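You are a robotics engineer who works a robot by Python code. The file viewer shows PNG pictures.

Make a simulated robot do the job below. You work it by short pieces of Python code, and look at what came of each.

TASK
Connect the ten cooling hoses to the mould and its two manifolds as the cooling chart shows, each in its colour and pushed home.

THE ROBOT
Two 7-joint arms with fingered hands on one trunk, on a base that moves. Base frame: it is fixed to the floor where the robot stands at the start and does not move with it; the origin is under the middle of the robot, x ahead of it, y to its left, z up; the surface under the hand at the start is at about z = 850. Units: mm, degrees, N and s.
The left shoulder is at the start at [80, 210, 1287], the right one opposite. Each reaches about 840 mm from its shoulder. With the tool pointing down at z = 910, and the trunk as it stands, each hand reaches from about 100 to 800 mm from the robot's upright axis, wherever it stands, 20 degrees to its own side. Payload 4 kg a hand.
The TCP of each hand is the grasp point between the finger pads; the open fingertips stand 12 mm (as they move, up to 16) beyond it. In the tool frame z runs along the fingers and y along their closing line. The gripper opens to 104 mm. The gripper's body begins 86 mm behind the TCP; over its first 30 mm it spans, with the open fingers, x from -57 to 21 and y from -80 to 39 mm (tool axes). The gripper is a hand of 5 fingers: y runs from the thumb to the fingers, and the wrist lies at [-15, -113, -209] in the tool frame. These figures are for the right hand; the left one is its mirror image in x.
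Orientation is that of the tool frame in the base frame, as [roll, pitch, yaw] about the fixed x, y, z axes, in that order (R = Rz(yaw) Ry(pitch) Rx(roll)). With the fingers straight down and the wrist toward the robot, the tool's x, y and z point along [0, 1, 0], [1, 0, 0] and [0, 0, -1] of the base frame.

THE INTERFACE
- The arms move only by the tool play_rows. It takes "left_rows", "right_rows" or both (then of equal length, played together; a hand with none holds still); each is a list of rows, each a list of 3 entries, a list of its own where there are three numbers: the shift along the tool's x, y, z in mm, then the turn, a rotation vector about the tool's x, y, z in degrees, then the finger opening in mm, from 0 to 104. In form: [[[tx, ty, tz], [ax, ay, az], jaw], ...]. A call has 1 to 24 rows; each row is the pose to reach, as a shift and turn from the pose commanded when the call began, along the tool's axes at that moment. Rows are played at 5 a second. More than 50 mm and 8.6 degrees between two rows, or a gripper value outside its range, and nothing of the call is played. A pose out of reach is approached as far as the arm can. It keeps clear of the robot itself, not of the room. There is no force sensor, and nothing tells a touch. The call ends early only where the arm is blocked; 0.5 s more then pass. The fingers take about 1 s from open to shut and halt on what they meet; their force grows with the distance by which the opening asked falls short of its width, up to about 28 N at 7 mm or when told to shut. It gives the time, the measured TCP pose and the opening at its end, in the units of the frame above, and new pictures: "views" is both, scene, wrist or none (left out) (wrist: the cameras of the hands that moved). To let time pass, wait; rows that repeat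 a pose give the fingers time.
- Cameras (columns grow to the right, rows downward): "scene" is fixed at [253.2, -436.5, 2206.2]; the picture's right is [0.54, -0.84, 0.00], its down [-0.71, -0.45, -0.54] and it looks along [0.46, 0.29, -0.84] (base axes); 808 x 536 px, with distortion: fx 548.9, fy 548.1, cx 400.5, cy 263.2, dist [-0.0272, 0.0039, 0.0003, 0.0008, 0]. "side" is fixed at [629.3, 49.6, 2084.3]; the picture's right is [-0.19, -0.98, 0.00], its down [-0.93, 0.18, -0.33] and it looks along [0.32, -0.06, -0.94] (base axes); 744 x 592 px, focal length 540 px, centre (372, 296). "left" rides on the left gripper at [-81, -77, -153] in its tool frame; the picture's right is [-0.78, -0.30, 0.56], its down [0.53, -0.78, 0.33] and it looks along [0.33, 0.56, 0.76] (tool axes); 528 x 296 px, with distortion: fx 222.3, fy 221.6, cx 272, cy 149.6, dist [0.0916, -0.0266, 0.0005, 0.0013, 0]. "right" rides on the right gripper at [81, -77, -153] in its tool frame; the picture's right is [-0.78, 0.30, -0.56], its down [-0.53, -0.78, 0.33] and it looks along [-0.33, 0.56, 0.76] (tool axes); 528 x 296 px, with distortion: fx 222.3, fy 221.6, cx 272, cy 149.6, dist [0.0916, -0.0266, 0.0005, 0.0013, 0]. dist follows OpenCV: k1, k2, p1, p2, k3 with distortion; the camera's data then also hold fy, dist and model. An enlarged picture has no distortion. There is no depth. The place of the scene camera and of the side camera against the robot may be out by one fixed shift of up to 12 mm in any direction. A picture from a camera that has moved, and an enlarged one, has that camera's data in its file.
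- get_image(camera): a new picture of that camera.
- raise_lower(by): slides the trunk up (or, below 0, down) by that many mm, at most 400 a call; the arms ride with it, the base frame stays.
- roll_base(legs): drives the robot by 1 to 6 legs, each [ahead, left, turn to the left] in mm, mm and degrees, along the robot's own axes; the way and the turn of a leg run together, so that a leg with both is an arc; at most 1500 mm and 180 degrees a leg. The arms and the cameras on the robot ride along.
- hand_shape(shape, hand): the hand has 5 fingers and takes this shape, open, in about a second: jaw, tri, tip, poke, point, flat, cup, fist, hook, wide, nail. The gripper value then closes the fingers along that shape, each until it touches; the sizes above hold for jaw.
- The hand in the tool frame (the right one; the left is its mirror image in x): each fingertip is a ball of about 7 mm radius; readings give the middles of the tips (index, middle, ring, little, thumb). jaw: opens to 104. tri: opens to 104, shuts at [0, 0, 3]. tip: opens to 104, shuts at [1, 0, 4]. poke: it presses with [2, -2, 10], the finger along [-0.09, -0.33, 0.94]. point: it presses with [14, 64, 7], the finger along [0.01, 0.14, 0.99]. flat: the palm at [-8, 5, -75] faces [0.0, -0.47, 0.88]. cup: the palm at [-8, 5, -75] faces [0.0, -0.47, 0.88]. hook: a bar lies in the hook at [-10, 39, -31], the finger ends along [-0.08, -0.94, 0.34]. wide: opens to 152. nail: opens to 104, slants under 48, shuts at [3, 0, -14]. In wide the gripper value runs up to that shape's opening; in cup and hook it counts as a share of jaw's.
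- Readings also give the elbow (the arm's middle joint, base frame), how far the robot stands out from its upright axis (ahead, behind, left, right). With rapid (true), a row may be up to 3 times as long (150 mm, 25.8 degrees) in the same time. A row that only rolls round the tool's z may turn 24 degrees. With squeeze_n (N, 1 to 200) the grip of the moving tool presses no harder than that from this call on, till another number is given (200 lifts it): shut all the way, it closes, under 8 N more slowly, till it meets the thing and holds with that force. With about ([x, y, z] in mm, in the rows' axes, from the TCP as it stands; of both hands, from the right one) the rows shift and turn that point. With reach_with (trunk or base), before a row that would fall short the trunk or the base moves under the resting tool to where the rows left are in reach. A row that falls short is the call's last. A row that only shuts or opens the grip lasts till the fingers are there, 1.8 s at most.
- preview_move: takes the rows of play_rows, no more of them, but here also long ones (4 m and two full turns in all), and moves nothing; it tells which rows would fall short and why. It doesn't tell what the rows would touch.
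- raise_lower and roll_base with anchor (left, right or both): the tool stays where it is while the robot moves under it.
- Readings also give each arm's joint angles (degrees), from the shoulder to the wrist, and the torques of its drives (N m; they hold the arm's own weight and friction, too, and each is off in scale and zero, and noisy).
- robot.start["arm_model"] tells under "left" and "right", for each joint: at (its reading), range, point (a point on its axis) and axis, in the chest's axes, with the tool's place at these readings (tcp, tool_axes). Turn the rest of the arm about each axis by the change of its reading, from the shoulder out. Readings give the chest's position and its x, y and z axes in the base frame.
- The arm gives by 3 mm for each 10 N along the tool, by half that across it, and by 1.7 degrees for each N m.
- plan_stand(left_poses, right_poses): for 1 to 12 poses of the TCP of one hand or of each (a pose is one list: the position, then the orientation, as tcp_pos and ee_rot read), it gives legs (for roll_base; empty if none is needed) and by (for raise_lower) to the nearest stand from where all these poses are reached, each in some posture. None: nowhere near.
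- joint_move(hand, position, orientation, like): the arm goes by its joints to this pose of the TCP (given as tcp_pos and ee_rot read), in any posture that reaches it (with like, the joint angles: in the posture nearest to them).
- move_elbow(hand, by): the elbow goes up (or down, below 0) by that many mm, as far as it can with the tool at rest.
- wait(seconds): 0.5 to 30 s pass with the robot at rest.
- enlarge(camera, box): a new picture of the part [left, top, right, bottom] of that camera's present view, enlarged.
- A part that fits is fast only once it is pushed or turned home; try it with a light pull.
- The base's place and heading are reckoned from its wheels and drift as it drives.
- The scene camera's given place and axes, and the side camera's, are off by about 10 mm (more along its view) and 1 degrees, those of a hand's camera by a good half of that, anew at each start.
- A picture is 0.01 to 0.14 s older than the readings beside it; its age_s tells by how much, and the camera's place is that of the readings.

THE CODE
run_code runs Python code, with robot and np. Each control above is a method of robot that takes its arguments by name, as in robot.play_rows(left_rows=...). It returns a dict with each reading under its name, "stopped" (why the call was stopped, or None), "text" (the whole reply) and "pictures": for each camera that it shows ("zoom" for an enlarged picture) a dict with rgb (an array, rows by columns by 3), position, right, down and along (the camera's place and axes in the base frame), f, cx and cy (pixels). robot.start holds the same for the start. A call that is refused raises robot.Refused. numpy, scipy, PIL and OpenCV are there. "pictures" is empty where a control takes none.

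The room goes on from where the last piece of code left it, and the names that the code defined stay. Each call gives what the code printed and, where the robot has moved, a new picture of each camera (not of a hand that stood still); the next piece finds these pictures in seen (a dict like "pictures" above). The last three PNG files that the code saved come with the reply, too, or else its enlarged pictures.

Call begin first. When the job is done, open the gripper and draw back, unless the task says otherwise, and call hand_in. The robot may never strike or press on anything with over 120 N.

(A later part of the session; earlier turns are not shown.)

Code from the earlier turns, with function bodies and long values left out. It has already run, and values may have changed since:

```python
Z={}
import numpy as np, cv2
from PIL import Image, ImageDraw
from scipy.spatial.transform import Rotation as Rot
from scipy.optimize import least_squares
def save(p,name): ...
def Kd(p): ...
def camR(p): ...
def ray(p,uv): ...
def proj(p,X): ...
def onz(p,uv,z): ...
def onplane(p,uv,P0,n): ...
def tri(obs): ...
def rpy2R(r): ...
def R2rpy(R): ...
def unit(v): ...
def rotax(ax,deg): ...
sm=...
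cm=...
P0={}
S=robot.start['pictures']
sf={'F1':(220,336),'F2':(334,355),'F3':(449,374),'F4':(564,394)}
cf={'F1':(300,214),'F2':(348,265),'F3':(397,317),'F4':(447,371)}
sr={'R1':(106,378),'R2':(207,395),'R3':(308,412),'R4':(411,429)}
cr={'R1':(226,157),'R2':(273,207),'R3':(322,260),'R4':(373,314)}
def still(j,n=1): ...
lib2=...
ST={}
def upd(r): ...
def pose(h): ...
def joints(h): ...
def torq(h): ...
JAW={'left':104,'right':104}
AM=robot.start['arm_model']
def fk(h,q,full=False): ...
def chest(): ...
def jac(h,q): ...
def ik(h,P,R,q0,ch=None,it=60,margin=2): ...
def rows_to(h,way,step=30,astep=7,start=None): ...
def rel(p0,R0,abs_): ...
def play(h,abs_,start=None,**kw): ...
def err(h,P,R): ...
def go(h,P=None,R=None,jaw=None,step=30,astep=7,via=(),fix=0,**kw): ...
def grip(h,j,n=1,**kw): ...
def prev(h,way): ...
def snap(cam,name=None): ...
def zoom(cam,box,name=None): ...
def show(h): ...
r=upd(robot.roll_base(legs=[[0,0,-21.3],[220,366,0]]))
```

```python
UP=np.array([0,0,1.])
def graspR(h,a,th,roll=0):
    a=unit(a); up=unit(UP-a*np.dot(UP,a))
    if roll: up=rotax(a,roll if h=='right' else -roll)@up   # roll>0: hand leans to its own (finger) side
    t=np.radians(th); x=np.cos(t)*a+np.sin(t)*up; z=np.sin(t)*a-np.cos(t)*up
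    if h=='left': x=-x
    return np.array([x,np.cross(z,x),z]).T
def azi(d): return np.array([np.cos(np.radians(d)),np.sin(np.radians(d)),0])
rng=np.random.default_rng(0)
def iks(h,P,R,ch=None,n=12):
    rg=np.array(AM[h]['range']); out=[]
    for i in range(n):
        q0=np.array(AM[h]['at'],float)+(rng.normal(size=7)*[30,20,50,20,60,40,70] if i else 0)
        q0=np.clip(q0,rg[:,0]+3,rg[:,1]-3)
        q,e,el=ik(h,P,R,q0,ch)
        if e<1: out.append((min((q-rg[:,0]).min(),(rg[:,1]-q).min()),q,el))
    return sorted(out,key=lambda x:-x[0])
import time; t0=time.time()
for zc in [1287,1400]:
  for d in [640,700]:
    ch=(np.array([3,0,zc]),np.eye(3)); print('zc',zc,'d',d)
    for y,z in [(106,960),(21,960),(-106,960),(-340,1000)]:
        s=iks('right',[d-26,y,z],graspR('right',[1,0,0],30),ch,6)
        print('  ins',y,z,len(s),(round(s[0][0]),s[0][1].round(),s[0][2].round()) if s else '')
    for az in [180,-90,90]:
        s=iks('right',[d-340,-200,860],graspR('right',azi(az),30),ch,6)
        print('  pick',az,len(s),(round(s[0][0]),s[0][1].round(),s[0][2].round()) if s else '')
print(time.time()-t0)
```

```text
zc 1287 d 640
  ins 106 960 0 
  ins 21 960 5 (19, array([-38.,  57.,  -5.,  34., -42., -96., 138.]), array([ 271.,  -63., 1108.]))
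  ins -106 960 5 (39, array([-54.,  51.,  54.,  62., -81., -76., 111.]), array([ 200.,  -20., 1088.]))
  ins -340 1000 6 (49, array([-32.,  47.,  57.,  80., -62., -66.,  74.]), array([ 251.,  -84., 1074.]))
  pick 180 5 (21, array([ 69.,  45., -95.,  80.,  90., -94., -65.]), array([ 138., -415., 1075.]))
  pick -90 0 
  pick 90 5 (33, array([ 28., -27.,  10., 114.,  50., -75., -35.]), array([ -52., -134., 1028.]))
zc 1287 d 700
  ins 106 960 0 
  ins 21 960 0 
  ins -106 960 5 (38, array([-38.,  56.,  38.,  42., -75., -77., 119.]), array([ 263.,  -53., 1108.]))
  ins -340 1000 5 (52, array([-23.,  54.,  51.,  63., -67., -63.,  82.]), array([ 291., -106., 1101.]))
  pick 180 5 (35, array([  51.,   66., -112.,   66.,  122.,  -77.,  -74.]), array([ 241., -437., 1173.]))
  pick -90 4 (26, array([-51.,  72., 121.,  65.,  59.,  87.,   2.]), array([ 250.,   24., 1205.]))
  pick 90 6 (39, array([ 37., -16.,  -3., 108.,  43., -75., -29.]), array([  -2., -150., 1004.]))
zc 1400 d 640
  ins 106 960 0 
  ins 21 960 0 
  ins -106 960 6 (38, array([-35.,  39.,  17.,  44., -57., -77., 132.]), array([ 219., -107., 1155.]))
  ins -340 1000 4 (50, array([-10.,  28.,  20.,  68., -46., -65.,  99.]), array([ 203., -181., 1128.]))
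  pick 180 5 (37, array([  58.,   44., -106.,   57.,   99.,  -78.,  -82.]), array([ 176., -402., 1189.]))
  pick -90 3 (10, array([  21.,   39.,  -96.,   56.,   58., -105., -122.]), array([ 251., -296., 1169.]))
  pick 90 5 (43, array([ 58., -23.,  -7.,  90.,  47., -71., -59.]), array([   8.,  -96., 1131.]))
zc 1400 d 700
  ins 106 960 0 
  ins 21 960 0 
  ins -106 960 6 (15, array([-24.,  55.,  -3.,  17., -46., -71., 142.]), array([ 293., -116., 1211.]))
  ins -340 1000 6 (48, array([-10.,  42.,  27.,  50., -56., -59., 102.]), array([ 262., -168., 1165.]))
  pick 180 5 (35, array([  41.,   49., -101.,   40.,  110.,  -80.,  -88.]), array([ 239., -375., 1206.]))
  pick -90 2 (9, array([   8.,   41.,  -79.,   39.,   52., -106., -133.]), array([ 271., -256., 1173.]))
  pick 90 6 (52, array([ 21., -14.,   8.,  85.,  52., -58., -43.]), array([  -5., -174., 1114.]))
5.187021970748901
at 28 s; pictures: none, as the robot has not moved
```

```python
U=azi(-21.3); V=azi(68.7)
p,R=pose('left'); go('left',p-U*20+[0,0,-20],rotax(V,-20)@R); show('left')
p,R=pose('right'); go('right',p-U*40+[0,0,50],rotax(V,-20)@R); show('right')
r=upd(robot.roll_base(legs=[[115,0,-0.5]])); print(r['text'])
```

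```text
left [ 866.7  291.6 1087.5] [160.1   0.2  69.1] w 40.9 q [  9.3  15.3  -3.5 128.8   5.6 -87.2  -2.5] elb [550.1, 415.9, 994.6]
right [ 726.6  -81.7 1088.1] [160.1   0.1  69.2] w 39.9 q [  4.4  15.5  -8.3 128.5  -1.9 -86.9   3.8] elb [396.7, 6.0, 992.7]
clock: 32.5
left_tcp_pos: [974.1, 247.7, 1088.2]
left_ee_rot: [160.1, 0.3, 68.7]
left_gripper_width: 40.9
left_shape: tri
left_fingertips: [[-8.8, 26.9, 3.4], [9.0, 27.1, 4.2], [24.4, -6.6, -54.4], [36.9, -8.6, -61.8], [-0.2, -28.4, 2.2]]
left_joint angles: [9.2, 15.4, -3.5, 128.8, 5.6, -87.3, -2.5]
left_joint torques: [0.56, 8.5, -0.22, 2.74, 0.11, 1.24, -0.03]
left_elbow: [662.7, 369.8, 988.4]
right_tcp_pos: [831.5, -125.2, 1087.5]
right_ee_rot: [160.0, 0.2, 68.7]
right_gripper_width: 39.8
right_shape: tri
right_fingertips: [[8.2, 27.1, 4.7], [-9.7, 27.4, 4.0], [-24.7, -7.0, -55.1], [-37.6, -8.5, -62.5], [-0.8, -28.0, 2.7]]
right_joint angles: [4.3, 15.7, -8.4, 128.6, -2.0, -87.2, 4.0]
right_joint torques: [-0.25, 7.93, -0.11, 3.12, -0.1, 1.24, 0.01]
right_elbow: [503.7, -38.4, 989.7]
trunk travel left (down, up): [-662.0, 178.0]
robot x, y, heading: [448.2, 217.9, -21.1]
stands out: [531.0, 270.0, 284.0, 279.0]
chest position: [451.9, 216.8, 1285.4]
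chest axes: [[0.9322, -0.3619, -0.0021], [0.3619, 0.9322, 0.0], [0.0019, -0.0007, 1.0]]
at 32 s; pictures: scene, right, left, side
```

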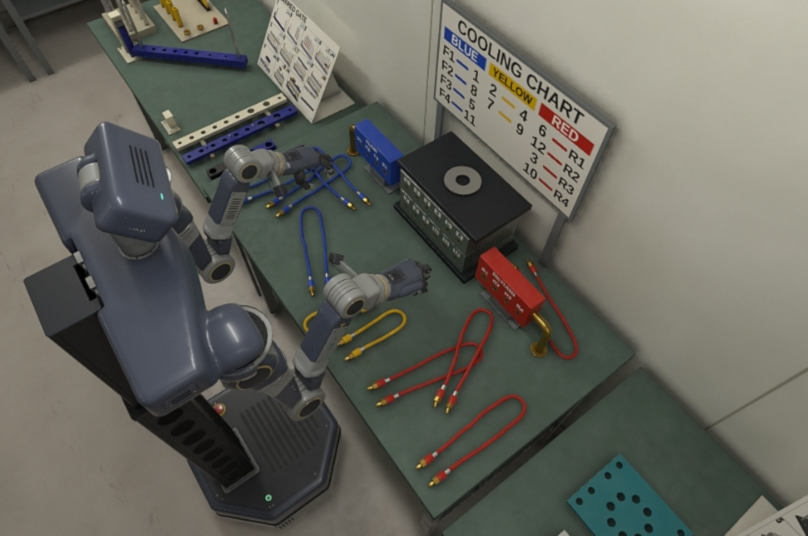

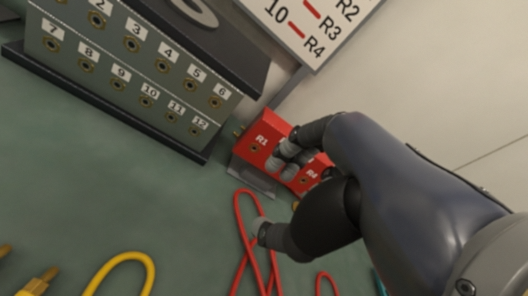

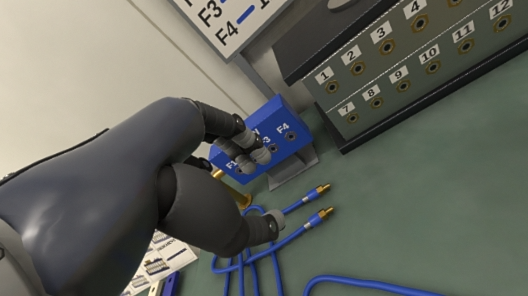

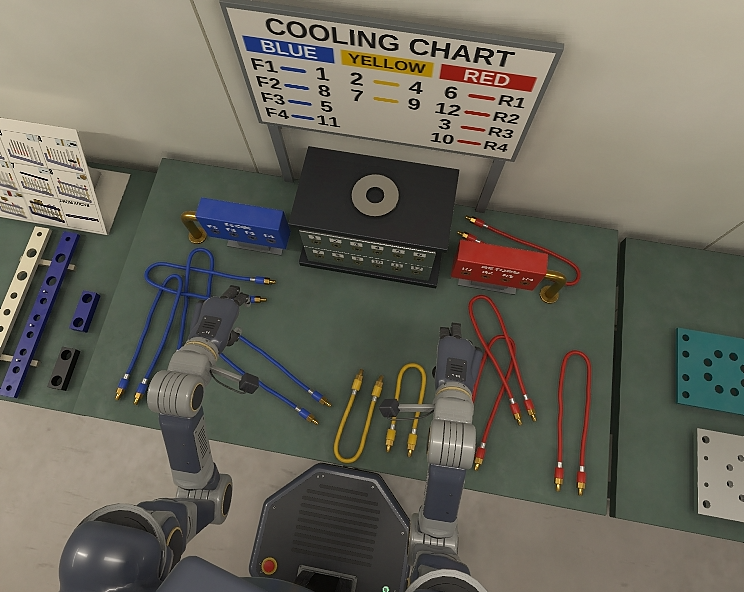

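```python
CAL=[]
def rec(h,box,name=None):
    p=zoom(h,box,name); p['cam']=h; p['tp'],p['tR']=pose(h) if h in('left','right') else (None,None); return p
a=rec('right',[20,0,260,150],'a.png'); b=rec('left',[300,0,528,140],'b.png')
print({k:v for k,v in a.items() if k!='rgb'},a['rgb'].shape)
np.set_printoptions(precision=4); 
for p in (a,b): print(p['tR'].T@(p['position']-p['tp']), p['tR'].T@camR(p))
np.set_printoptions(precision=1)
```

```text
{'position': array([ 747.8,   -6.3, 1206.3]), 'right': array([-0.2, -0.8,  0.6]), 'down': array([-0.8, -0.3, -0.6]), 'along': array([ 0.6, -0.6, -0.5]), 'f': 452.1, 'cx': 516.3, 'cy': 295.3, 'age_s': 0.041, 'cam': 'right', 'tp': array([ 831.5, -125.2, 1087.5]), 'tR': array([[ 0.4,  0.9,  0.3],
       [ 0.9, -0.3, -0.1],
       [-0. ,  0.3, -0.9]])} (296, 528, 3)
[  79.9588  -73.1378 -153.3421] [[-0.777  -0.5342 -0.3329]
 [ 0.2967 -0.7773  0.5548]
 [-0.5551  0.3324  0.7625]]
[ -81.4763  -77.1458 -152.7552] [[-0.7757  0.5366  0.3323]
 [-0.2996 -0.7765  0.5544]
 [ 0.5555  0.3305  0.763 ]]
at 32 s; pictures: a.png, b.png
```

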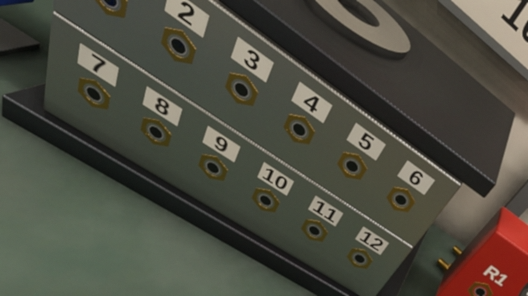

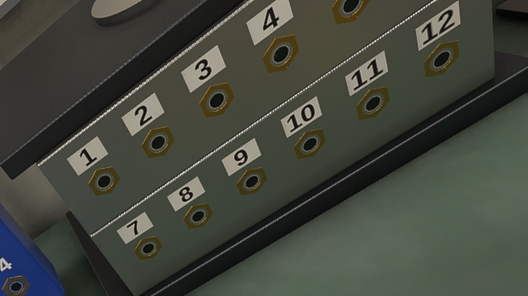

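```python
r=robot.enlarge(camera='right',box=[20,0,260,150]); print(r.keys()); print(r['text'])
r=upd(robot.wait(seconds=1)); show('right'); show('left')
a=rec('right',[20,0,260,150]); b=rec('left',[300,0,528,140])
np.set_printoptions(precision=4); 
for p in (a,b): print(p['position'],p['tR'].T@(p['position']-p['tp']), p['tR'].T@camR(p))
np.set_printoptions(precision=1)
```

```text
dict_keys(['stopped', 'text', '2.03 times; it has an f, cx and cy of its own', 'pictures'])
2.03 times; it has an f, cx and cy of its own
right [ 831.5 -125.2 1087.3] [160.    0.2  68.7] w 39.8 q [  4.3  15.7  -8.4 128.5  -2.  -87.2   4. ] elb [503.7, -38.4, 989.7]
left [ 974.2  247.8 1088. ] [160.1   0.3  68.7] w 40.9 q [  9.2  15.4  -3.5 128.7   5.6 -87.3  -2.5] elb [662.7, 369.8, 988.4]
[ 747.9   -6.2 1206.1] [  80.0883  -73.0842 -153.3231] [[-0.777  -0.5343 -0.333 ]
 [ 0.2969 -0.7774  0.5546]
 [-0.5551  0.332   0.7626]]
[ 828.9  217.7 1205.9] [ -81.4405  -77.0241 -152.8177] [[-0.7758  0.5364  0.3324]
 [-0.2996 -0.7767  0.554 ]
 [ 0.5554  0.3302  0.7632]]
at 33 s; pictures: scene, side, 048_zoom.png, 050_zoom.png, 051_zoom.png
```

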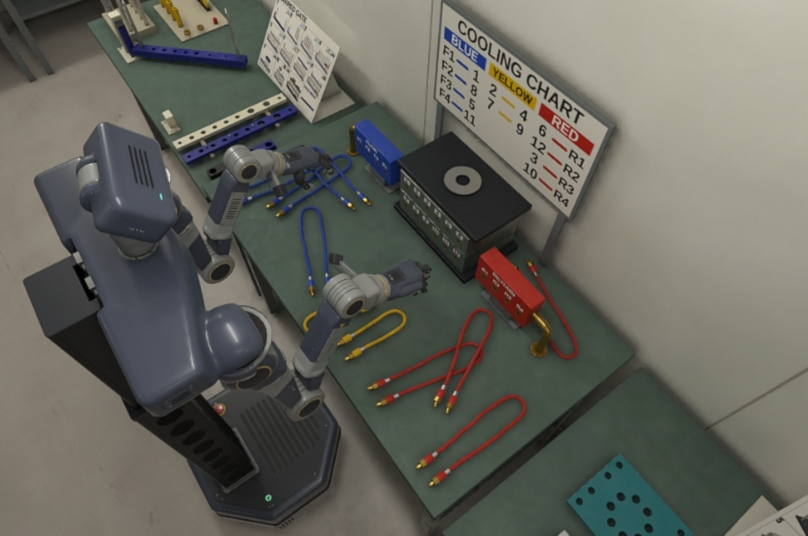

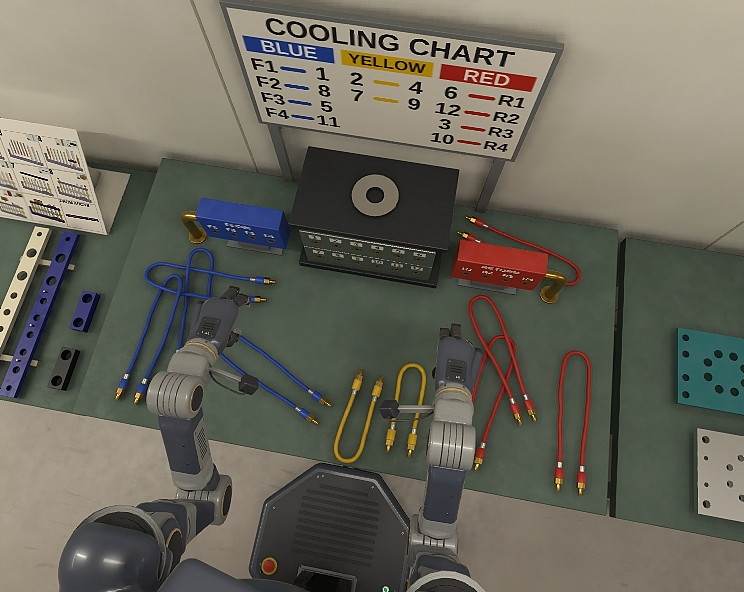

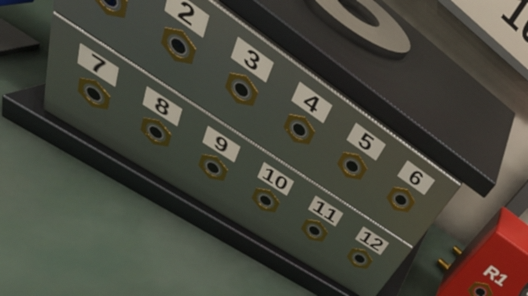

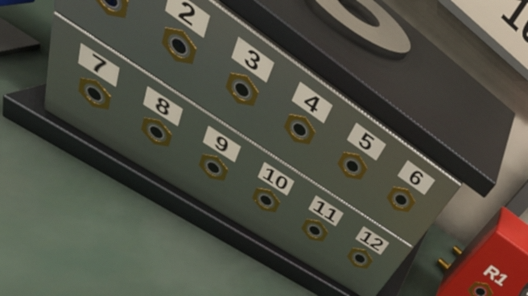

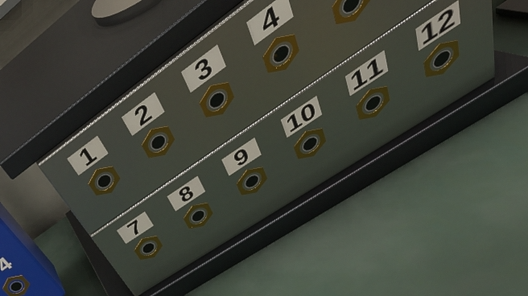

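```python
ra={2:(179,46),3:(242,89),4:(299,129),5:(352,165),6:(401,199),7:(94,93),8:(156,131),9:(214,166),10:(265,199),11:(314,230),12:(359,258)}
lb={1:(104,181),2:(158,142),3:(217,100),4:(282,53),7:(148,247),8:(198,215),9:(251,181),10:(310,143),11:(373,103),12:(441,58)}
P1={}
for k in ra:
    if k in lb:
        X,e=tri([(a,ra[k]),(b,lb[k])]); P1[k]=X; print(k,X,np.round(e,1),round(X@U,1),round(X@V,1))
def patch(p,C,half=16,res=0.125,n=None,vv=None):
    vv=V if vv is None else vv
    s=np.arange(-half,half+1e-6,res); gx,gy=np.meshgrid(s,s)
    X=np.array(C)[None,None]-gx[...,None]*vv-gy[...,None]*UP
    uv=proj(p,X.reshape(-1,3)).reshape(len(s),len(s),2).astype(np.float32)
    return cv2.remap(p['rgb'],uv[...,0],uv[...,1],cv2.INTER_CUBIC)
z1=rec('left',[415,10,465,45]); z2=rec('right',[70,35,120,75])
ims=[patch(z1,onplane(b,lb[4],P1[4],U)),patch(z2,onplane(a,ra[8],P1[8],U)),patch(b,onplane(b,lb[9],P1[9],U)),patch(a,onplane(a,ra[12],P1[12],U))]
save(np.hstack(ims),'a.png'); save(z1,'b.png'); save(z2,'c.png')
```

```text
2 [1141.7   32.2  989.9] [8.1 8.1] 1052.0 444.7
3 [1122.6  -11.4  991.4] [7.4 7.4] 1050.0 397.2
4 [1102.4  -54.1  993.5] [7.3 7.3] 1046.7 350.0
7 [1161.2   75.9  906. ] [8.1 8.1] 1054.3 492.5
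8 [1141.9   31.9  908. ] [7.5 7.5] 1052.3 444.5
9 [1124.9  -12.3  908.5] [6.8 6.8] 1052.6 397.2
10 [1103.6  -54.4  911.9] [6.9 6.9] 1048.0 350.2
11 [1085.9  -97.8  912.2] [6.7 6.7] 1047.2 303.3
12 [1067.4 -139.8  914.4] [6.8 6.8] 1045.3 257.5
at 33 s; pictures: a.png, b.png, c.png
```

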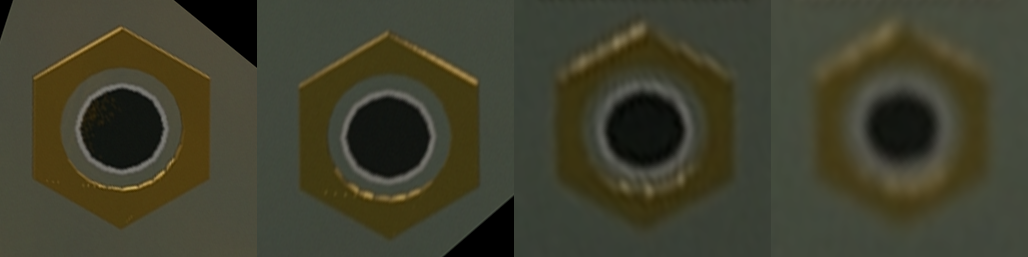

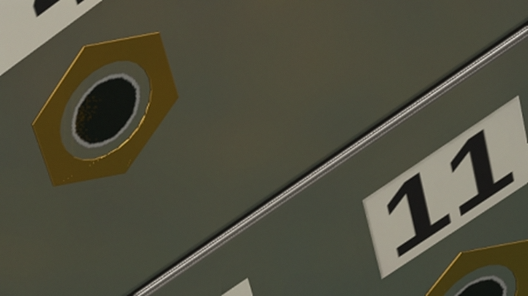

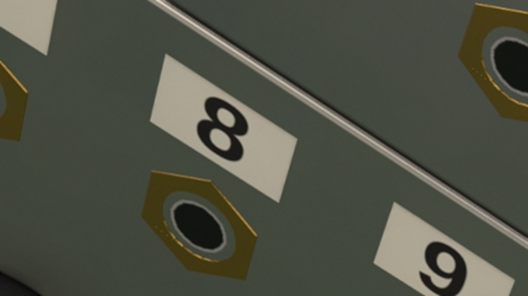

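```python
def W(u,v,z): return u*U+v*V+z*UP
def T(P): P=np.array(P); return np.array([P@U,P@V,P[2]])
def detect(p,C,search=12,res=0.25):
    half=search+9
    uv0=proj(p,C); H,Wd=p['rgb'].shape[:2]
    if np.dot(np.array(C)-p['position'],p['along'])<30 or not(8<uv0[0]<Wd-8 and 8<uv0[1]<H-8): return None
    im=patch(p,C,half,res).astype(np.float32)
    g=0.3*im[...,0]+0.6*im[...,1]+0.1*im[...,2]
    s=np.arange(-7,7+1e-6,res); rr=np.hypot(*np.meshgrid(s,s))
    t=np.where(rr<5.0,0.0,np.where(rr<5.7,1.3,0.7)).astype(np.float32); t=cv2.GaussianBlur(t,(0,0),0.4/res)
    m=cv2.matchTemplate(g,t,cv2.TM_CCOEFF_NORMED,mask=(rr<7).astype(np.float32)); m=np.nan_to_num(m,nan=-1,posinf=-1,neginf=-1); m[m>1.001]=-1
    iy,ix=np.unravel_index(m.argmax(),m.shape)
    if not(0<iy<m.shape[0]-1 and 0<ix<m.shape[1]-1): return None
    sub=lambda a,b,c:0.5*(a-c)/(a-2*b+c)
    x=(ix+sub(*m[iy,ix-1:ix+2]))*res+7-half; y=(iy+sub(*m[iy-1:iy+2,ix]))*res+7-half
    X=np.array(C)-x*V-y*UP; uv=proj(p,X)
    if not(10<uv[0]<Wd-10 and 10<uv[1]<H-10): return None
    return uv,float(m.max()),X
PORT={}
for i in range(6):
    PORT[1+i]=W(1043,490-46*i,998); PORT[7+i]=W(1043,490-46*i,917)
for p in (a,b):
    for k in PORT:
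        d=detect(p,PORT[k],search=16)
        if d: print(p['cam'],k,d[0],round(d[1],2),T(d[2]))
p,R=pose('left'); go('left',W(800,680,1100)); show('left')
print(prev('right',[(W(900,270,1000),graspR('right',U,35),None)]))
```

```text
right 7 [93.8 93.4] 0.95 [1043.   487.9  904.7]
right 2 [178.5  45.7] 0.96 [1043.   441.9  986.1]
right 8 [155.9 131.9] 0.95 [1043.   441.5  905.4]
right 3 [241.5  89.3] 0.96 [1043.   395.6  986.6]
right 9 [212.8 167.3] 0.95 [1043.   395.2  905.9]
right 4 [299.1 129.2] 0.96 [1043.   349.4  987.1]
right 10 [265.4 199.9] 0.95 [1043.   349.   906.5]
right 5 [351.8 165.7] 0.95 [1043.   303.3  987.6]
right 11 [314.1 230.1] 0.94 [1043.   302.8  907.1]
right 6 [400.5 199.4] 0.95 [1043.   257.2  988.2]
right 12 [359.3 258.1] 0.94 [1043.   256.6  907.6]
left 1 [103.8 180.7] 0.98 [1043.   494.  1004.6]
left 7 [147.9 247.7] 0.97 [1043.   494.   924.8]
left 2 [157.7 141.9] 0.98 [1043.   447.6 1004.5]
left 8 [197.7 215.6] 0.97 [1043.   447.8  924.8]
left 3 [216.4  99.7] 0.97 [1043.   401.2 1004.4]
left 9 [251.4 181. ] 0.97 [1043.   401.5  924.6]
left 4 [280.6  53.5] 0.97 [1043.   354.7 1004.4]
left 10 [309.5 143.5] 0.97 [1043.   355.2  924.5]
left 11 [372.5 102.8] 0.97 [1043.   308.8  924.5]
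left 12 [441.2  58.6] 0.97 [1043.   262.5  924.4]
left [ 992.8  343.6 1100. ] [160.2   0.2  68.6] w 40.9 q [ 23.8  20.2   7.6 126.3  24.2 -94.3 -18.4] elb [686.4, 386.6, 996.2]
every row is in reach
right fingertips at the last pose, as now bent (base frame): [[935.0, -104.0, 1002.0], [922.0, -99.0, 992.0], [891.0, -51.0, 1032.0], [878.0, -45.0, 1031.0], [949.0, -51.0, 999.0]]
at 35 s; pictures: scene, left, side
```

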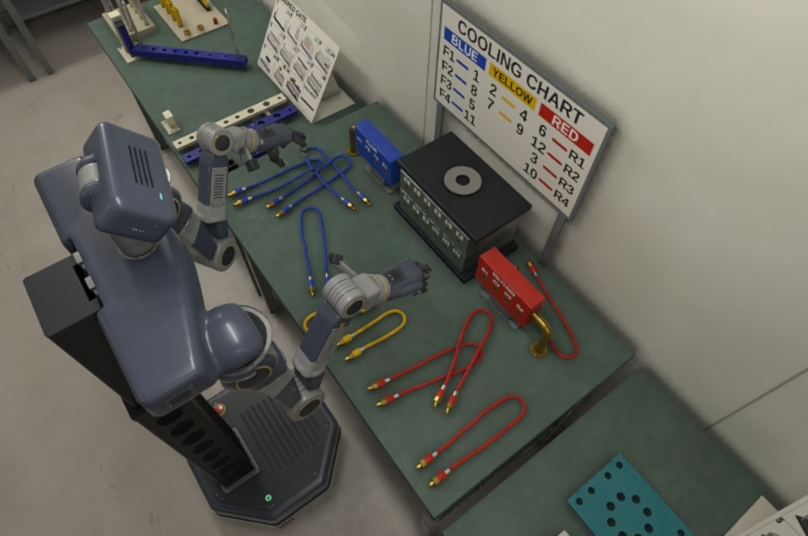

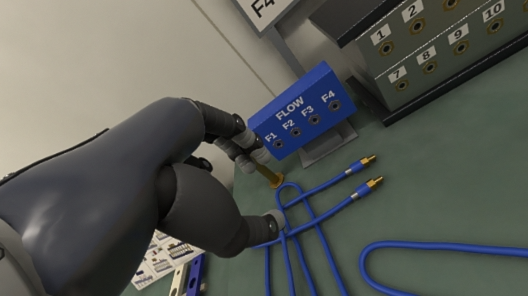

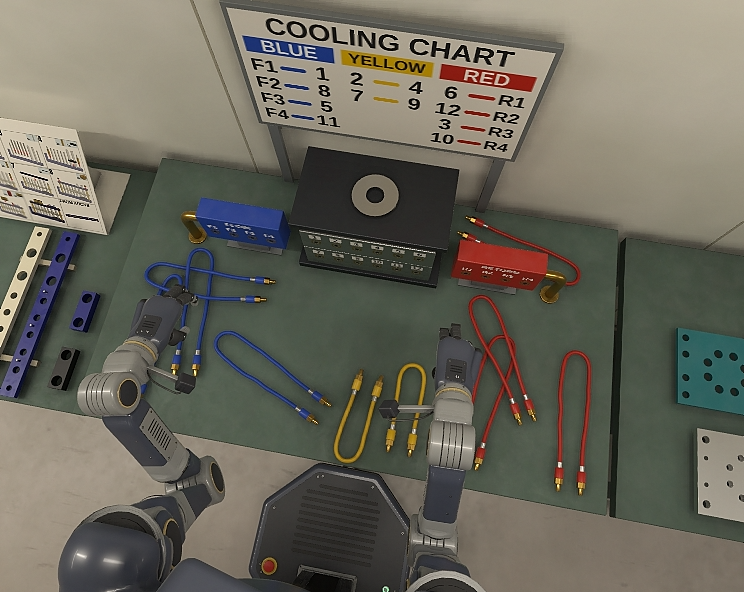

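```python
pl=snap('left')
for k,uv in dict(F1=(278,144),F2=(296,132),F3=(315,119),F4=(335,105)).items(): print(k,T(onplane(pl,uv,W(1043,0,0),U)))
for k in P0: print(k,T(P0[k]))
def boxfor(p,Xs,margin=12,minw=88):
    uv=np.atleast_2d(proj(p,Xs)); H,Wd=p['rgb'].shape[:2]
    lo=uv.min(0)-margin; hi=uv.max(0)+margin; c=(lo+hi)/2; w=max(hi[0]-lo[0],(hi[1]-lo[1])*Wd/H,minw); hh=w*H/Wd
    return [max(0,c[0]-w/2),max(0,c[1]-hh/2),min(Wd,c[0]+w/2),min(H,c[1]+hh/2)]
def vis(p,X,m=12):
    d=(np.array(X)-p['position'])@camR(p)
    if d[2]<40 or abs(d[0]/d[2])>1.3 or abs(d[1]/d[2])>0.8: return False
    uv=proj(p,X); H,Wd=p['rgb'].shape[:2]; return m<uv[0]<Wd-m and m<uv[1]<H-m
def blank(): 
    Image.new('RGB',(8,8)).save('z.png')
go('right',W(880,250,1010),graspR('right',U,35)); show('right')
pr=snap('right'); blank()
```

```text
F1 [1043.   737.7  972.6]
F2 [1043.   692.2  972. ]
F3 [1043.   647.2  972. ]
F4 [1043.   603.2  972.6]
1 [1001.6  472.8 1067.3]
2 [1003.1  430.7 1063.3]
3 [1005.   388.4 1058.6]
4 [1006.4  345.2 1055.4]
5 [1008.   302.2 1051.9]
6 [1009.1  258.7 1049.2]
7 [1002.1  473.2  990.8]
8 [1003.5  430.7  987.3]
9 [1005.3  388.3  982.8]
10 [1006.6  345.4  979. ]
11 [1007.7  302.1  975.9]
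12 [1009.   258.4  973.3]
F1 [ 992.1  687.5 1057. ]
F2 [ 994.1  649.4 1052.3]
F3 [ 995.9  610.6 1048.3]
F4 [ 997.6  571.8 1043.4]
R1 [1012.4  154.5 1008.5]
R2 [1012.7  112.2 1007.5]
R3 [1013.8   69.6 1004. ]
R4 [1014.7   26.3 1001.9]
right [ 911.   -85.1 1010.5] [-179.7  -34.9  -21.3] w 39.8 q [ -25.5   29.6   -9.1   88.9  -46.9 -106.9  116.7] elb [578.3, -1.3, 1018.2]
at 38 s; pictures: scene, right, side, z.png
```

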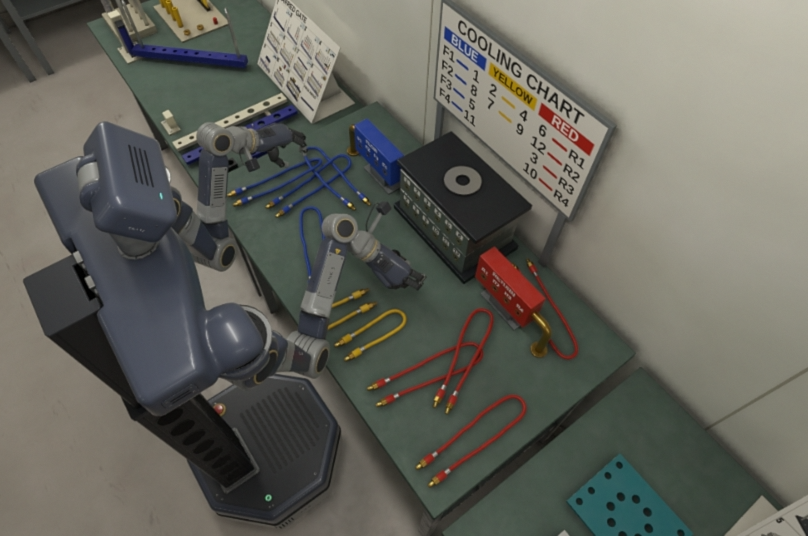

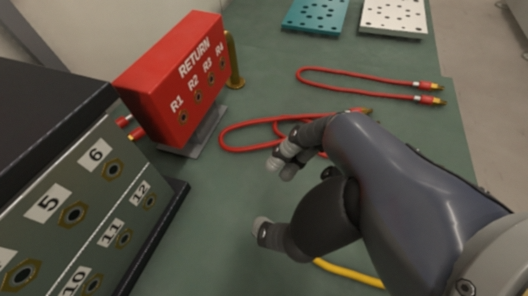

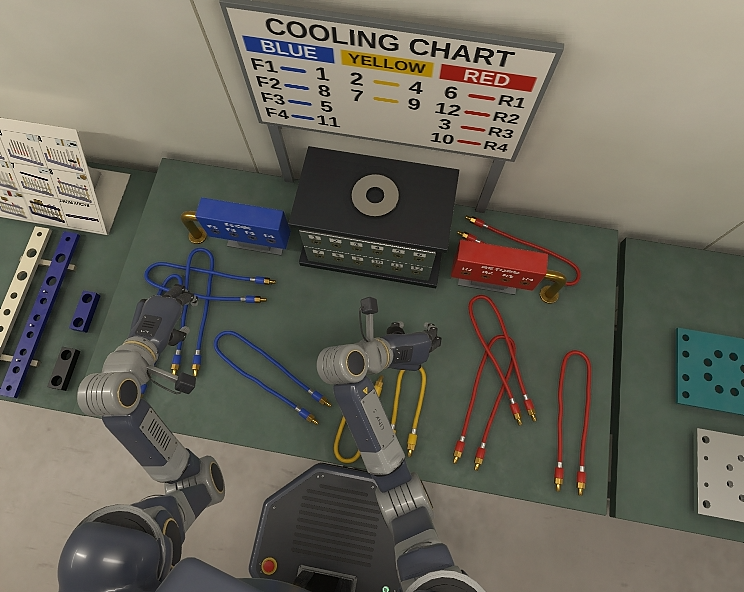

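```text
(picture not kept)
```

```python
for i in range(4):
    PORT['F%d'%(4-i)]=W(1043,600+46*i,964); PORT['R%d'%(1+i)]=W(1043,150-46*i,964)
GROUPS=[[1,2,3,7,8,9],[4,5,6,10,11,12],['F1','F2','F3','F4'],['R1','R2','R3','R4']]
CAL=[dict(a,ks=list(range(1,13))),dict(b,ks=list(range(1,13)))]
def collect(h):
    upd(robot.wait(seconds=0.5))
    p=snap(h)
    for g in GROUPS:
        ks=[k for k in g if vis(p,PORT[k])]
        if len(ks)>=2:
            z=rec(h,boxfor(p,[PORT[k] for k in ks],margin=22)); z['ks']=ks; z['pid']=ST['clock']; CAL.append(z)
    print(h,T(pose(h)[0]),'cam',pose(h)[1].T@(p['position']-pose(h)[0]),joints(h),len(CAL))
R0=rpy2R([160,0,68.7])
collect('right'); 
for P,R in [(W(940,270,1000),graspR('right',U,45)),(W(940,120,1000),graspR('right',U,35)),(W(900,200,1000),graspR('right',azi(0),50)),
            (W(900,280,1000),graspR('right',azi(20),40)),(W(900,60,1000),graspR('right',azi(20),40)),(W(900,280,980),rotax(V,-20)@R0),(W(900,60,980),rotax(V,-20)@R0),(W(860,100,1000),rotax(UP,30)@R0)]:
    r=go('right',P,R)
    if r['stopped']: break
    collect('right')
blank()
```

```text
right [ 880.1  251.6 1010.6] cam [  81.5  -74.7 -153.1] [ -25.5   29.7   -9.2   88.8  -47.  -106.9  116.7] 4
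right [ 941.   269.5 1000.7] cam [  81.1  -75.  -151.9] [-25.5  33.4  -9.8  75.7 -49.3 -94.5 129.5] 6
right [939.7 118.4 997.6] cam [  82.4  -76.3 -154.3] [ -9.2  29.   -2.5  86.5 -42.1 -88.7 104.4] 7
right [ 899.9  199.1 1002.4] cam [  81.5  -76.7 -151.5] [-11.5   9.1  -6.4 105.1 -36.7 -68.1 104.2] 9
right [ 899.5  280.8 1001.4] cam [  81.6  -74.8 -152.2] [-13.1  15.5  -9.1 103.1 -23.  -72.3  83.3] 12
right [900.6  59.7 999.6] cam [  80.9  -74.5 -152.1] [ 13.5  15.2   8.  103.1   9.6 -67.   41.1] 14
right [899.4 280.8 979.3] cam [  81.4  -76.3 -151.6] [ -9.7   1.7 -13.4 100.2 -43.  -33.8  43.5] 17
right [899.6  60.4 979.3] cam [  80.4  -76.4 -151.5] [ 10.7   2.1  13.6  99.6  45.1 -34.5 -45.6] 19
right [860.   98.9 998.4] cam [  80.   -75.1 -154.1] [ 17.9  19.7  13.3  99.6  43.2 -85.7 -51.4] 22
at 57 s; pictures: scene, right, side, z.png
```

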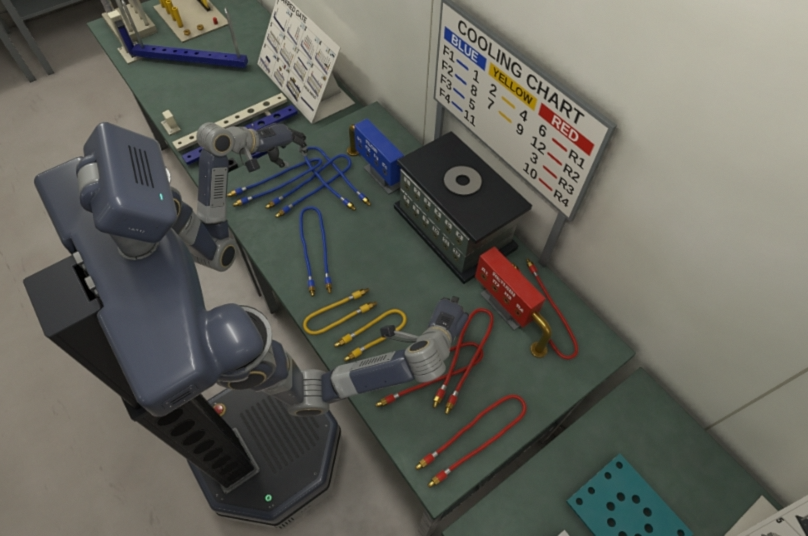

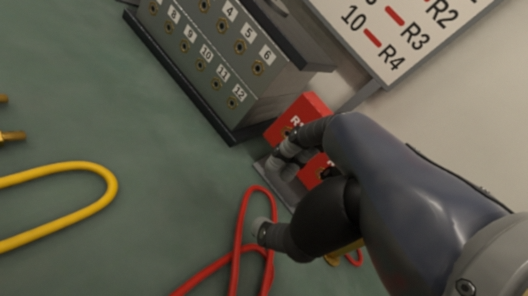

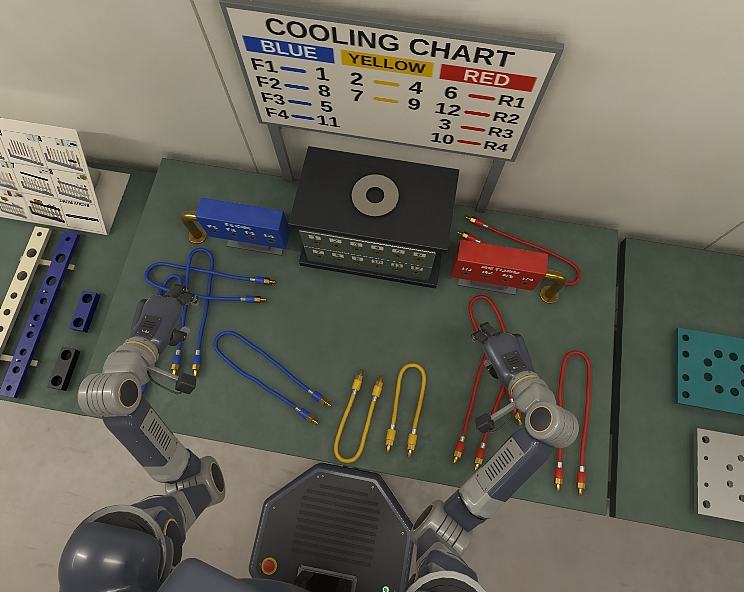

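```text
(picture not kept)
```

```python
def mir(R):  # mirror a right-hand orientation to the left hand
    M=np.eye(3)-2*np.outer(V,V); return M@R@np.diag([-1,1,1])
go('right',W(780,30,1080),R0)
collect('left')
for P,R in [(W(880,250,1010),graspR('right',U,35)),(W(940,270,1000),graspR('right',U,45)),(W(940,120,1000),graspR('right',U,35)),(W(900,200,1000),graspR('right',azi(0),50)),
            (W(900,280,1000),graspR('right',azi(20),40)),(W(900,60,1000),graspR('right',azi(20),40)),(W(900,280,980),rotax(V,-20)@R0),(W(900,60,980),rotax(V,-20)@R0),(W(860,100,1000),rotax(UP,30)@R0)]:
    t=T(P); r=go('left',W(t[0],752-t[1],t[2]),mir(R))
    if r['stopped']: break
    collect('left')
go('left',W(780,720,1080),R0)
blank()
```

```text
left [ 800.   680.4 1100.1] cam [ -82.5  -77.6 -152.9] [ 23.7  20.1   7.6 126.4  24.1 -94.2 -18.4] 24
left [ 880.8  501.5 1009.9] cam [ -80.6  -76.2 -153.1] [ -23.5   28.2   -8.8   90.6  -46.9 -105.6  114.7] 26
left [939.  482.7 998.6] cam [ -82.   -77.2 -153.2] [-23.7  31.2  -9.6  78.3 -49.4 -92.7 127.9] 28
left [ 940.4  632.4 1000.6] cam [ -81.1  -77.9 -153.7] [ -7.6  29.4  -1.5  86.6 -40.9 -88.1 102.3] 29
left [899.3 551.1 999.7] cam [ -82.2  -77.5 -153.7] [ -9.2   8.   -5.1 105.7 -34.3 -65.6 100.8] 31
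left [ 900.6  472.4 1000.1] cam [ -81.3  -78.  -152.5] [-10.9  14.4  -8.1 104.  -21.1 -70.7  80.2] 34
left [ 899.4  690.7 1000.1] cam [ -79.5  -76.6 -153.8] [ 15.5  16.2   9.  101.9  12.  -67.7  37.9] 35
left [899.9 473.9 978.5] cam [ -81.1  -75.1 -154.1] [ -7.2   0.5 -11.9 101.3 -38.4 -31.   38.6] 38
left [901.6 690.8 979.8] cam [ -82.7  -77.5 -154.6] [ 12.7   3.6  14.3  98.4  47.5 -36.5 -48.7] 40
left [ 858.5  653.2 1000.1] cam [ -82.8  -76.3 -154.5] [ 20.6  20.9  13.5  97.8  45.  -87.4 -53.8] 43
at 84 s; pictures: scene, right, left, side, z.png
```

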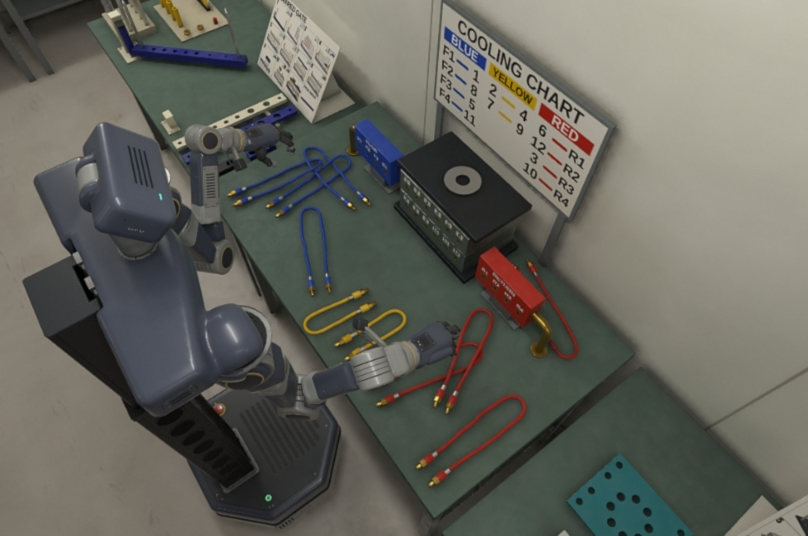

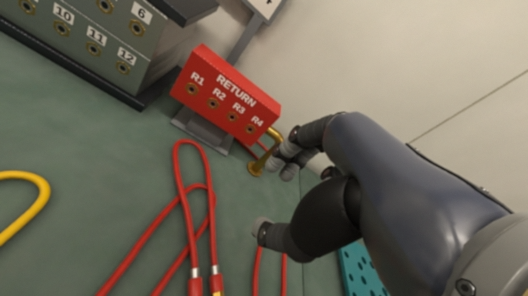

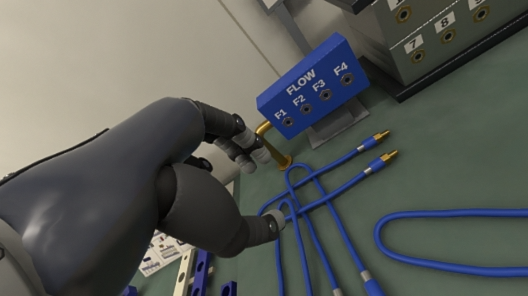

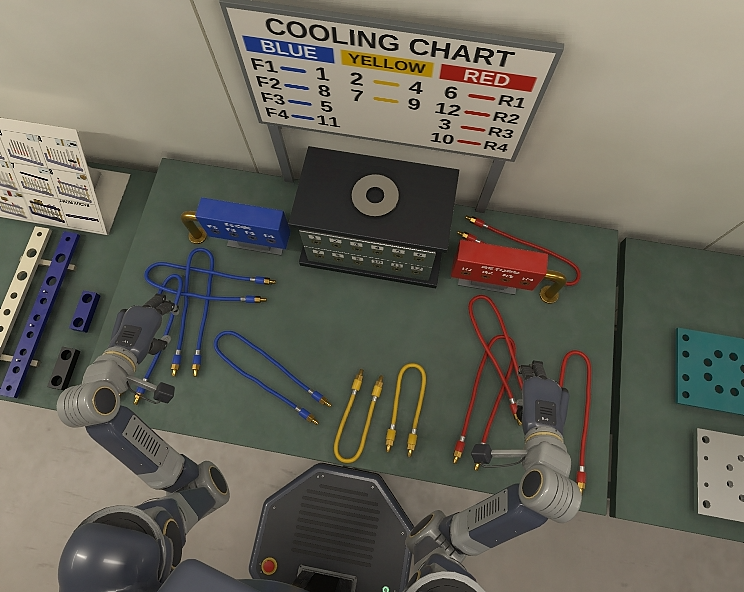

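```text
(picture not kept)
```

```python
CAL[0]['pid']=-1; CAL[1]['pid']=-2
def corr(p,x):
    q=dict(p); R=camR(p); R2=R@Rot.from_rotvec(np.radians(x[3:6])).as_matrix()
    q['position']=np.array(p['position'])+R@x[:3]; q['right'],q['down'],q['along']=R2.T; return q
NOM={'right':(np.array([81,-76,-153.]),None),'left':(np.array([-81.5,-77,-153.]),None)}
def viatool(p):
    q=dict(p); h=p['cam']; R=p['tR']@CNOM[h]; q['position']=p['tp']+p['tR']@NOM[h][0]; q['right'],q['down'],q['along']=R.T; return q
CNOM={}
for h in ('left','right'):
    Ms=[p['tR'].T@camR(p) for p in CAL if p['cam']==h]; CNOM[h]=Rot.from_matrix(Ms).mean().as_matrix()
    print(h,np.degrees(np.std([Rot.from_matrix(CNOM[h].T@M).as_rotvec() for M in Ms],0)).round(2).tolist())
XC={'left':np.zeros(6),'right':np.zeros(6)}
def getobs(search,thr=0.8):
    O=[]
    for i,p in enumerate(CAL):
        q=corr(p,XC[p['cam']])
        for k in p['ks']:
            d=detect(q,PORT[k],search=search)
            if d and d[1]>thr: O.append((i,k,d[0],d[1]))
    return O
def ports_from(x):
    out={}; u=azi(x[3]); v=azi(x[3]+90); C=x[:3]
    for i in range(6):
        out[1+i]=C+v*x[4]*(2.5-i)+UP*x[5]; out[7+i]=C+v*x[4]*(2.5-i)
    for i in range(4):
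        out['F%d'%(4-i)]=C+u*x[6]+v*(x[7]+x[12]*i)+UP*x[8]; out['R%d'%(1+i)]=C+u*x[9]+v*(x[10]-x[12]*i)+UP*x[11]
    return out
xm=np.r_[W(1043,375,916),-21.3,46,80,0,225,48,0,-225,48,46]
def fit(O,mode):
    pics=[p if mode=='cam' else viatool(p) for p in CAL]
    def res(x):
        Pp=ports_from(x[12:]); out=[]
        for i in sorted(set(o[0] for o in O)):
            p=pics[i]; q=corr(p,x[:6] if p['cam']=='left' else x[6:12]); oo=[o for o in O if o[0]==i]
            X=np.array([Pp[o[1]] for o in oo]); d=np.linalg.norm(X-q['position'],axis=1)
            out.append(((np.atleast_2d(proj(q,X))-np.array([o[2] for o in oo]))*d[:,None]/p['f']).ravel())
        return np.concatenate(out)
    s=least_squares(res,np.r_[XC['left'],XC['right'],xm],loss='soft_l1',f_scale=1.0); return s
O=getobs(18); print(len(O))
for mode in ['tool','cam']:
    s=fit(O,mode); print(mode,np.sqrt(np.mean(s.fun**2)),np.median(abs(s.fun)),s.x.round(2).tolist())
```

```text
left [0.09, 0.1, 0.08]
right [0.06, 0.05, 0.05]
177
tool 2.4898066158786643 0.4004158763284249 [6.69, -0.28, 3.73, -0.92, 0.35, 0.42, -1.47, -1.57, -5.46, 0.46, 0.1, 0.74, 1105.46, -25.89, 914.49, -21.35, 46.05, 79.99, 0.05, 223.76, 45.22, -0.17, -224.04, 45.49, 43.92]
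cam 2.5009717411348906 0.4036653764744204 [7.97, 3.41, 5.05, -0.53, 0.29, 0.06, 0.9, -3.24, -5.43, 0.14, -0.28, 0.44, 1105.19, -26.08, 914.18, -21.13, 45.98, 79.92, 1.36, 223.97, 43.46, 0.93, -224.59, 44.04, 44.06]
at 84 s; pictures: none, as the robot has not moved
```

```python
XC['left']=s.x[:6]; XC['right']=s.x[6:12]; xm=s.x[12:].copy(); PORT=ports_from(xm)
O=getobs(5,0.85); print(len(O))
for mode in ['tool','cam']:
    s=fit(O,mode); print(mode,np.sqrt(np.mean(s.fun**2)),np.median(abs(s.fun)),s.x.round(2).tolist())
    r_=s.fun.reshape(-1,2); idx=np.array([o[0] for o in O])
    print([(i,CAL[i]['cam'][0],int((idx==i).sum()),r_[idx==i].mean(0).round(1).tolist(),round(float(r_[idx==i].std(0).max()),1)) for i in sorted(set(idx.tolist()))])
```

```text
182
tool 0.744894567956061 0.4494204005131307 [6.68, 0.06, 3.44, -0.89, 0.33, 0.41, -1.41, -1.58, -5.43, 0.46, 0.09, 0.73, 1105.37, -25.9, 914.51, -21.34, 46.04, 79.99, -0.64, 224.01, 45.68, -0.2, -224.02, 45.45, 43.91]
[(0, 'r', 11, [-0.0, -0.1], 0.2), (1, 'l', 10, [0.2, 0.8], 0.2), (2, 'r', 5, [0.5, -1.0], 0.3), (3, 'r', 4, [0.6, -0.5], 0.3), (4, 'r', 6, [0.4, -0.4], 0.2), (5, 'r', 4, [0.2, -0.3], 0.1), (6, 'r', 4, [0.1, -0.2], 0.2), (7, 'r', 6, [-1.8, 2.4], 0.5), (8, 'r', 4, [-1.3, 0.8], 0.1), (9, 'r', 5, [0.2, -0.5], 0.1), (10, 'r', 6, [0.1, -0.3], 0.1), (11, 'r', 4, [-0.6, -0.2], 0.2), (12, 'r', 2, [0.4, 0.4], 0.1), (13, 'r', 4, [0.2, 0.3], 0.1), (14, 'r', 5, [-0.5, 0.4], 0.1), (15, 'r', 6, [-0.4, 0.3], 0.1), (17, 'r', 3, [-0.1, 1.8], 0.2), (18, 'r', 3, [-0.1, 0.6], 0.1), (19, 'r', 2, [0.5, 0.1], 0.1), (20, 'r', 6, [0.6, -0.4], 0.2), (21, 'r', 1, [1.0, -1.4], 0.0), (22, 'l', 5, [0.5, 0.7], 0.2), (23, 'l', 4, [0.4, 0.4], 0.1), (24, 'l', 5, [-1.3, 0.1], 0.4), (25, 'l', 4, [-0.6, -0.6], 0.2), (26, 'l', 6, [1.1, 0.9],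 0.2), (27, 'l', 4, [0.8, 0.3], 0.1), (28, 'l', 4, [0.1, 0.9], 0.1), (29, 'l', 6, [0.2, -0.9], 0.3), (30, 'l', 4, [0.6, -0.8], 0.1), (31, 'l', 6, [0.1, -0.0], 0.2), (32, 'l', 5, [-0.4, -0.6], 0.4), (33, 'l', 3, [-0.5, -0.0], 0.1), (34, 'l', 2, [-0.8, -0.1], 0.1), (35, 'l', 6, [-0.4, -0.5], 0.2), (36, 'l', 5, [-0.4, -1.1], 0.3), (38, 'l', 3, [1.4, -0.5], 0.6), (39, 'l', 1, [0.3, 0.2], 0.0), (40, 'l', 6, [-1.0, 0.2], 0.3), (41, 'l', 2, [-1.3, -0.9], 0.2)]
cam 0.6056791581871466 0.4029535986782517 [7.45, 2.81, 4.91, -0.61, 0.32, 0.1, 1.04, -3.28, -5.68, 0.15, -0.29, 0.43, 1105.11, -25.92, 914.27, -21.1, 45.99, 79.98, 0.81, 223.86, 44.19, 0.88, -224.64, 44.04, 44.12]
[(0, 'r', 11, [-0.5, 0.7], 0.2), (1, 'l', 10, [-0.6, -0.4], 0.2), (2, 'r', 5, [0.5, -0.4], 0.3), (3, 'r', 4, [-0.2, 0.1], 0.0), (4, 'r', 6, [-0.4, -0.4], 0.1), (5, 'r', 4, [-0.0, -0.6], 0.2), (6, 'r', 4, [-0.1, -0.2], 0.3), (7, 'r', 6, [-1.0, 0.3], 0.2), (8, 'r', 4, [-0.2, 0.1], 0.1), (9, 'r', 5, [0.9, 0.0], 0.3), (10, 'r', 6, [0.2, 0.3], 0.1), (11, 'r', 4, [0.2, 0.3], 0.1), (12, 'r', 2, [-0.7, 0.4], 0.1), (13, 'r', 4, [-0.1, 0.4], 0.1), (14, 'r', 5, [0.6, -0.2], 0.2), (15, 'r', 6, [0.3, 0.0], 0.1), (17, 'r', 3, [0.6, -0.9], 0.3), (18, 'r', 3, [0.2, 0.1], 0.1), (19, 'r', 2, [0.5, -1.1], 0.1), (20, 'r', 6, [0.1, -0.9], 0.2), (21, 'r', 1, [-0.1, -0.1], 0.0), (22, 'l', 5, [0.1, -0.8], 0.2), (23, 'l', 4, [-0.2, -0.2], 0.1), (24, 'l', 5, [0.3, 1.0], 0.4), (25, 'l', 4, [0.1, 0.4], 0.1), (26, 'l', 6, [-0.7, 0.3], 0.2), (27, 'l', 4, [-0.5, 0.3], 0.1), (28, 'l', 4, [-0.0, -0.0], 0.0), (29, 'l', 6, [-1.5, -0.6], 0.2), (30, 'l', 4, [-0.9, -0.2], 0.0), (31, 'l', 6, [0.4, -0.7], 0.2), (32, 'l', 5, [0.8, -0.5], 0.2), (33, 'l', 3, [0.8, -1.0], 0.1), (34, 'l', 2, [0.7, -0.0], 0.1), (35, 'l', 6, [0.3, 0.5], 0.3), (36, 'l', 5, [1.1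, 0.1], 0.4), (38, 'l', 3, [-0.0, 1.2], 0.2), (39, 'l', 1, [-0.2, 1.6], 0.0), (40, 'l', 6, [0.4, 1.2], 0.1), (41, 'l', 2, [0.3, 1.3], 0.1)]
at 84 s; pictures: none, as the robot has not moved
```

```python
XT={'left':np.array([6.68,0.06,3.44,-0.89,0.33,0.41]),'right':np.array([-1.41,-1.58,-5.43,0.46,0.09,0.73])}
XC={'left':np.array([7.45,2.81,4.91,-0.61,0.32,0.1]),'right':np.array([1.04,-3.28,-5.68,0.15,-0.29,0.43])}
xm=np.array([1105.25,-25.9,914.4,-21.25,46,80,0,224,45,0,-224,45,44]); PORT=ports_from(xm)
U=azi(xm[3]); V=azi(xm[3]+90); C0=xm[:3].copy(); print(T(C0))
FO={'side':[], 'scene':[]}
for k in sm: FO['side'].append((Z['sm'],k,sm[k])); FO['scene'].append((Z['cm'],k,cm[k]))
for k in sf: FO['side'].append((Z['sf'],k,sf[k])); FO['scene'].append((Z['cf'],k,cf[k]))
for k in sr: FO['side'].append((Z['sr'],k,sr[k])); FO['scene'].append((Z['cr'],k,cr[k]))
for c in FO:
    f=lambda x: np.r_[np.concatenate([(proj(corr(p,x),PORT[k])-uv)*1300/p['f'] for p,k,uv in FO[c]])/0.3,x[:3]/12,x[3:]/1]
    s=least_squares(f,np.zeros(6)); XC[c]=s.x; print(c,s.x.round(2).tolist(),np.abs(s.fun[:-6]*.3).max(),np.std(s.fun[:-6]*.3))
for nm,u1,u2 in [('FL',(75,413),(208,195)),('FR',(608,514),(436,520)),('BR',(618,230),(635,356)),('BL',(163,159),(378,102))]:
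    X,e=tri([(corr(S['side'],XC['side']),u1),(corr(S['scene'],XC['scene']),u2)]); print(nm,T(X),e)
Z['y1']=zoom('side',[325,365,449,464],'a.png'); Z['y2']=zoom('scene',[290,280,425,370],'b.png')
```

```text
[1039.5  376.4  914.4]
side [4.18, -7.52, -1.5, -0.59, -0.53, -0.25] 0.4627509327478398 0.1462298600986773
scene [12.42, -5.65, 22.95, -0.55, 0.6, -0.26] 0.5740568419682861 0.1868547193831555
FL [ 596.9 1019.3  753.1] [5.496450609362574, 5.496450609362626]
FR [ 593.6 -228.   841.7] [2.107045178849213, 2.107045178849187]
BR [1274.9 -226.2  832.1] [3.902754375672938, 3.9027543756728207]
BL [1276.5  982.6  831.8] [1.8707743296762178, 1.8707743296764654]
at 84 s; pictures: a.png, b.png
```

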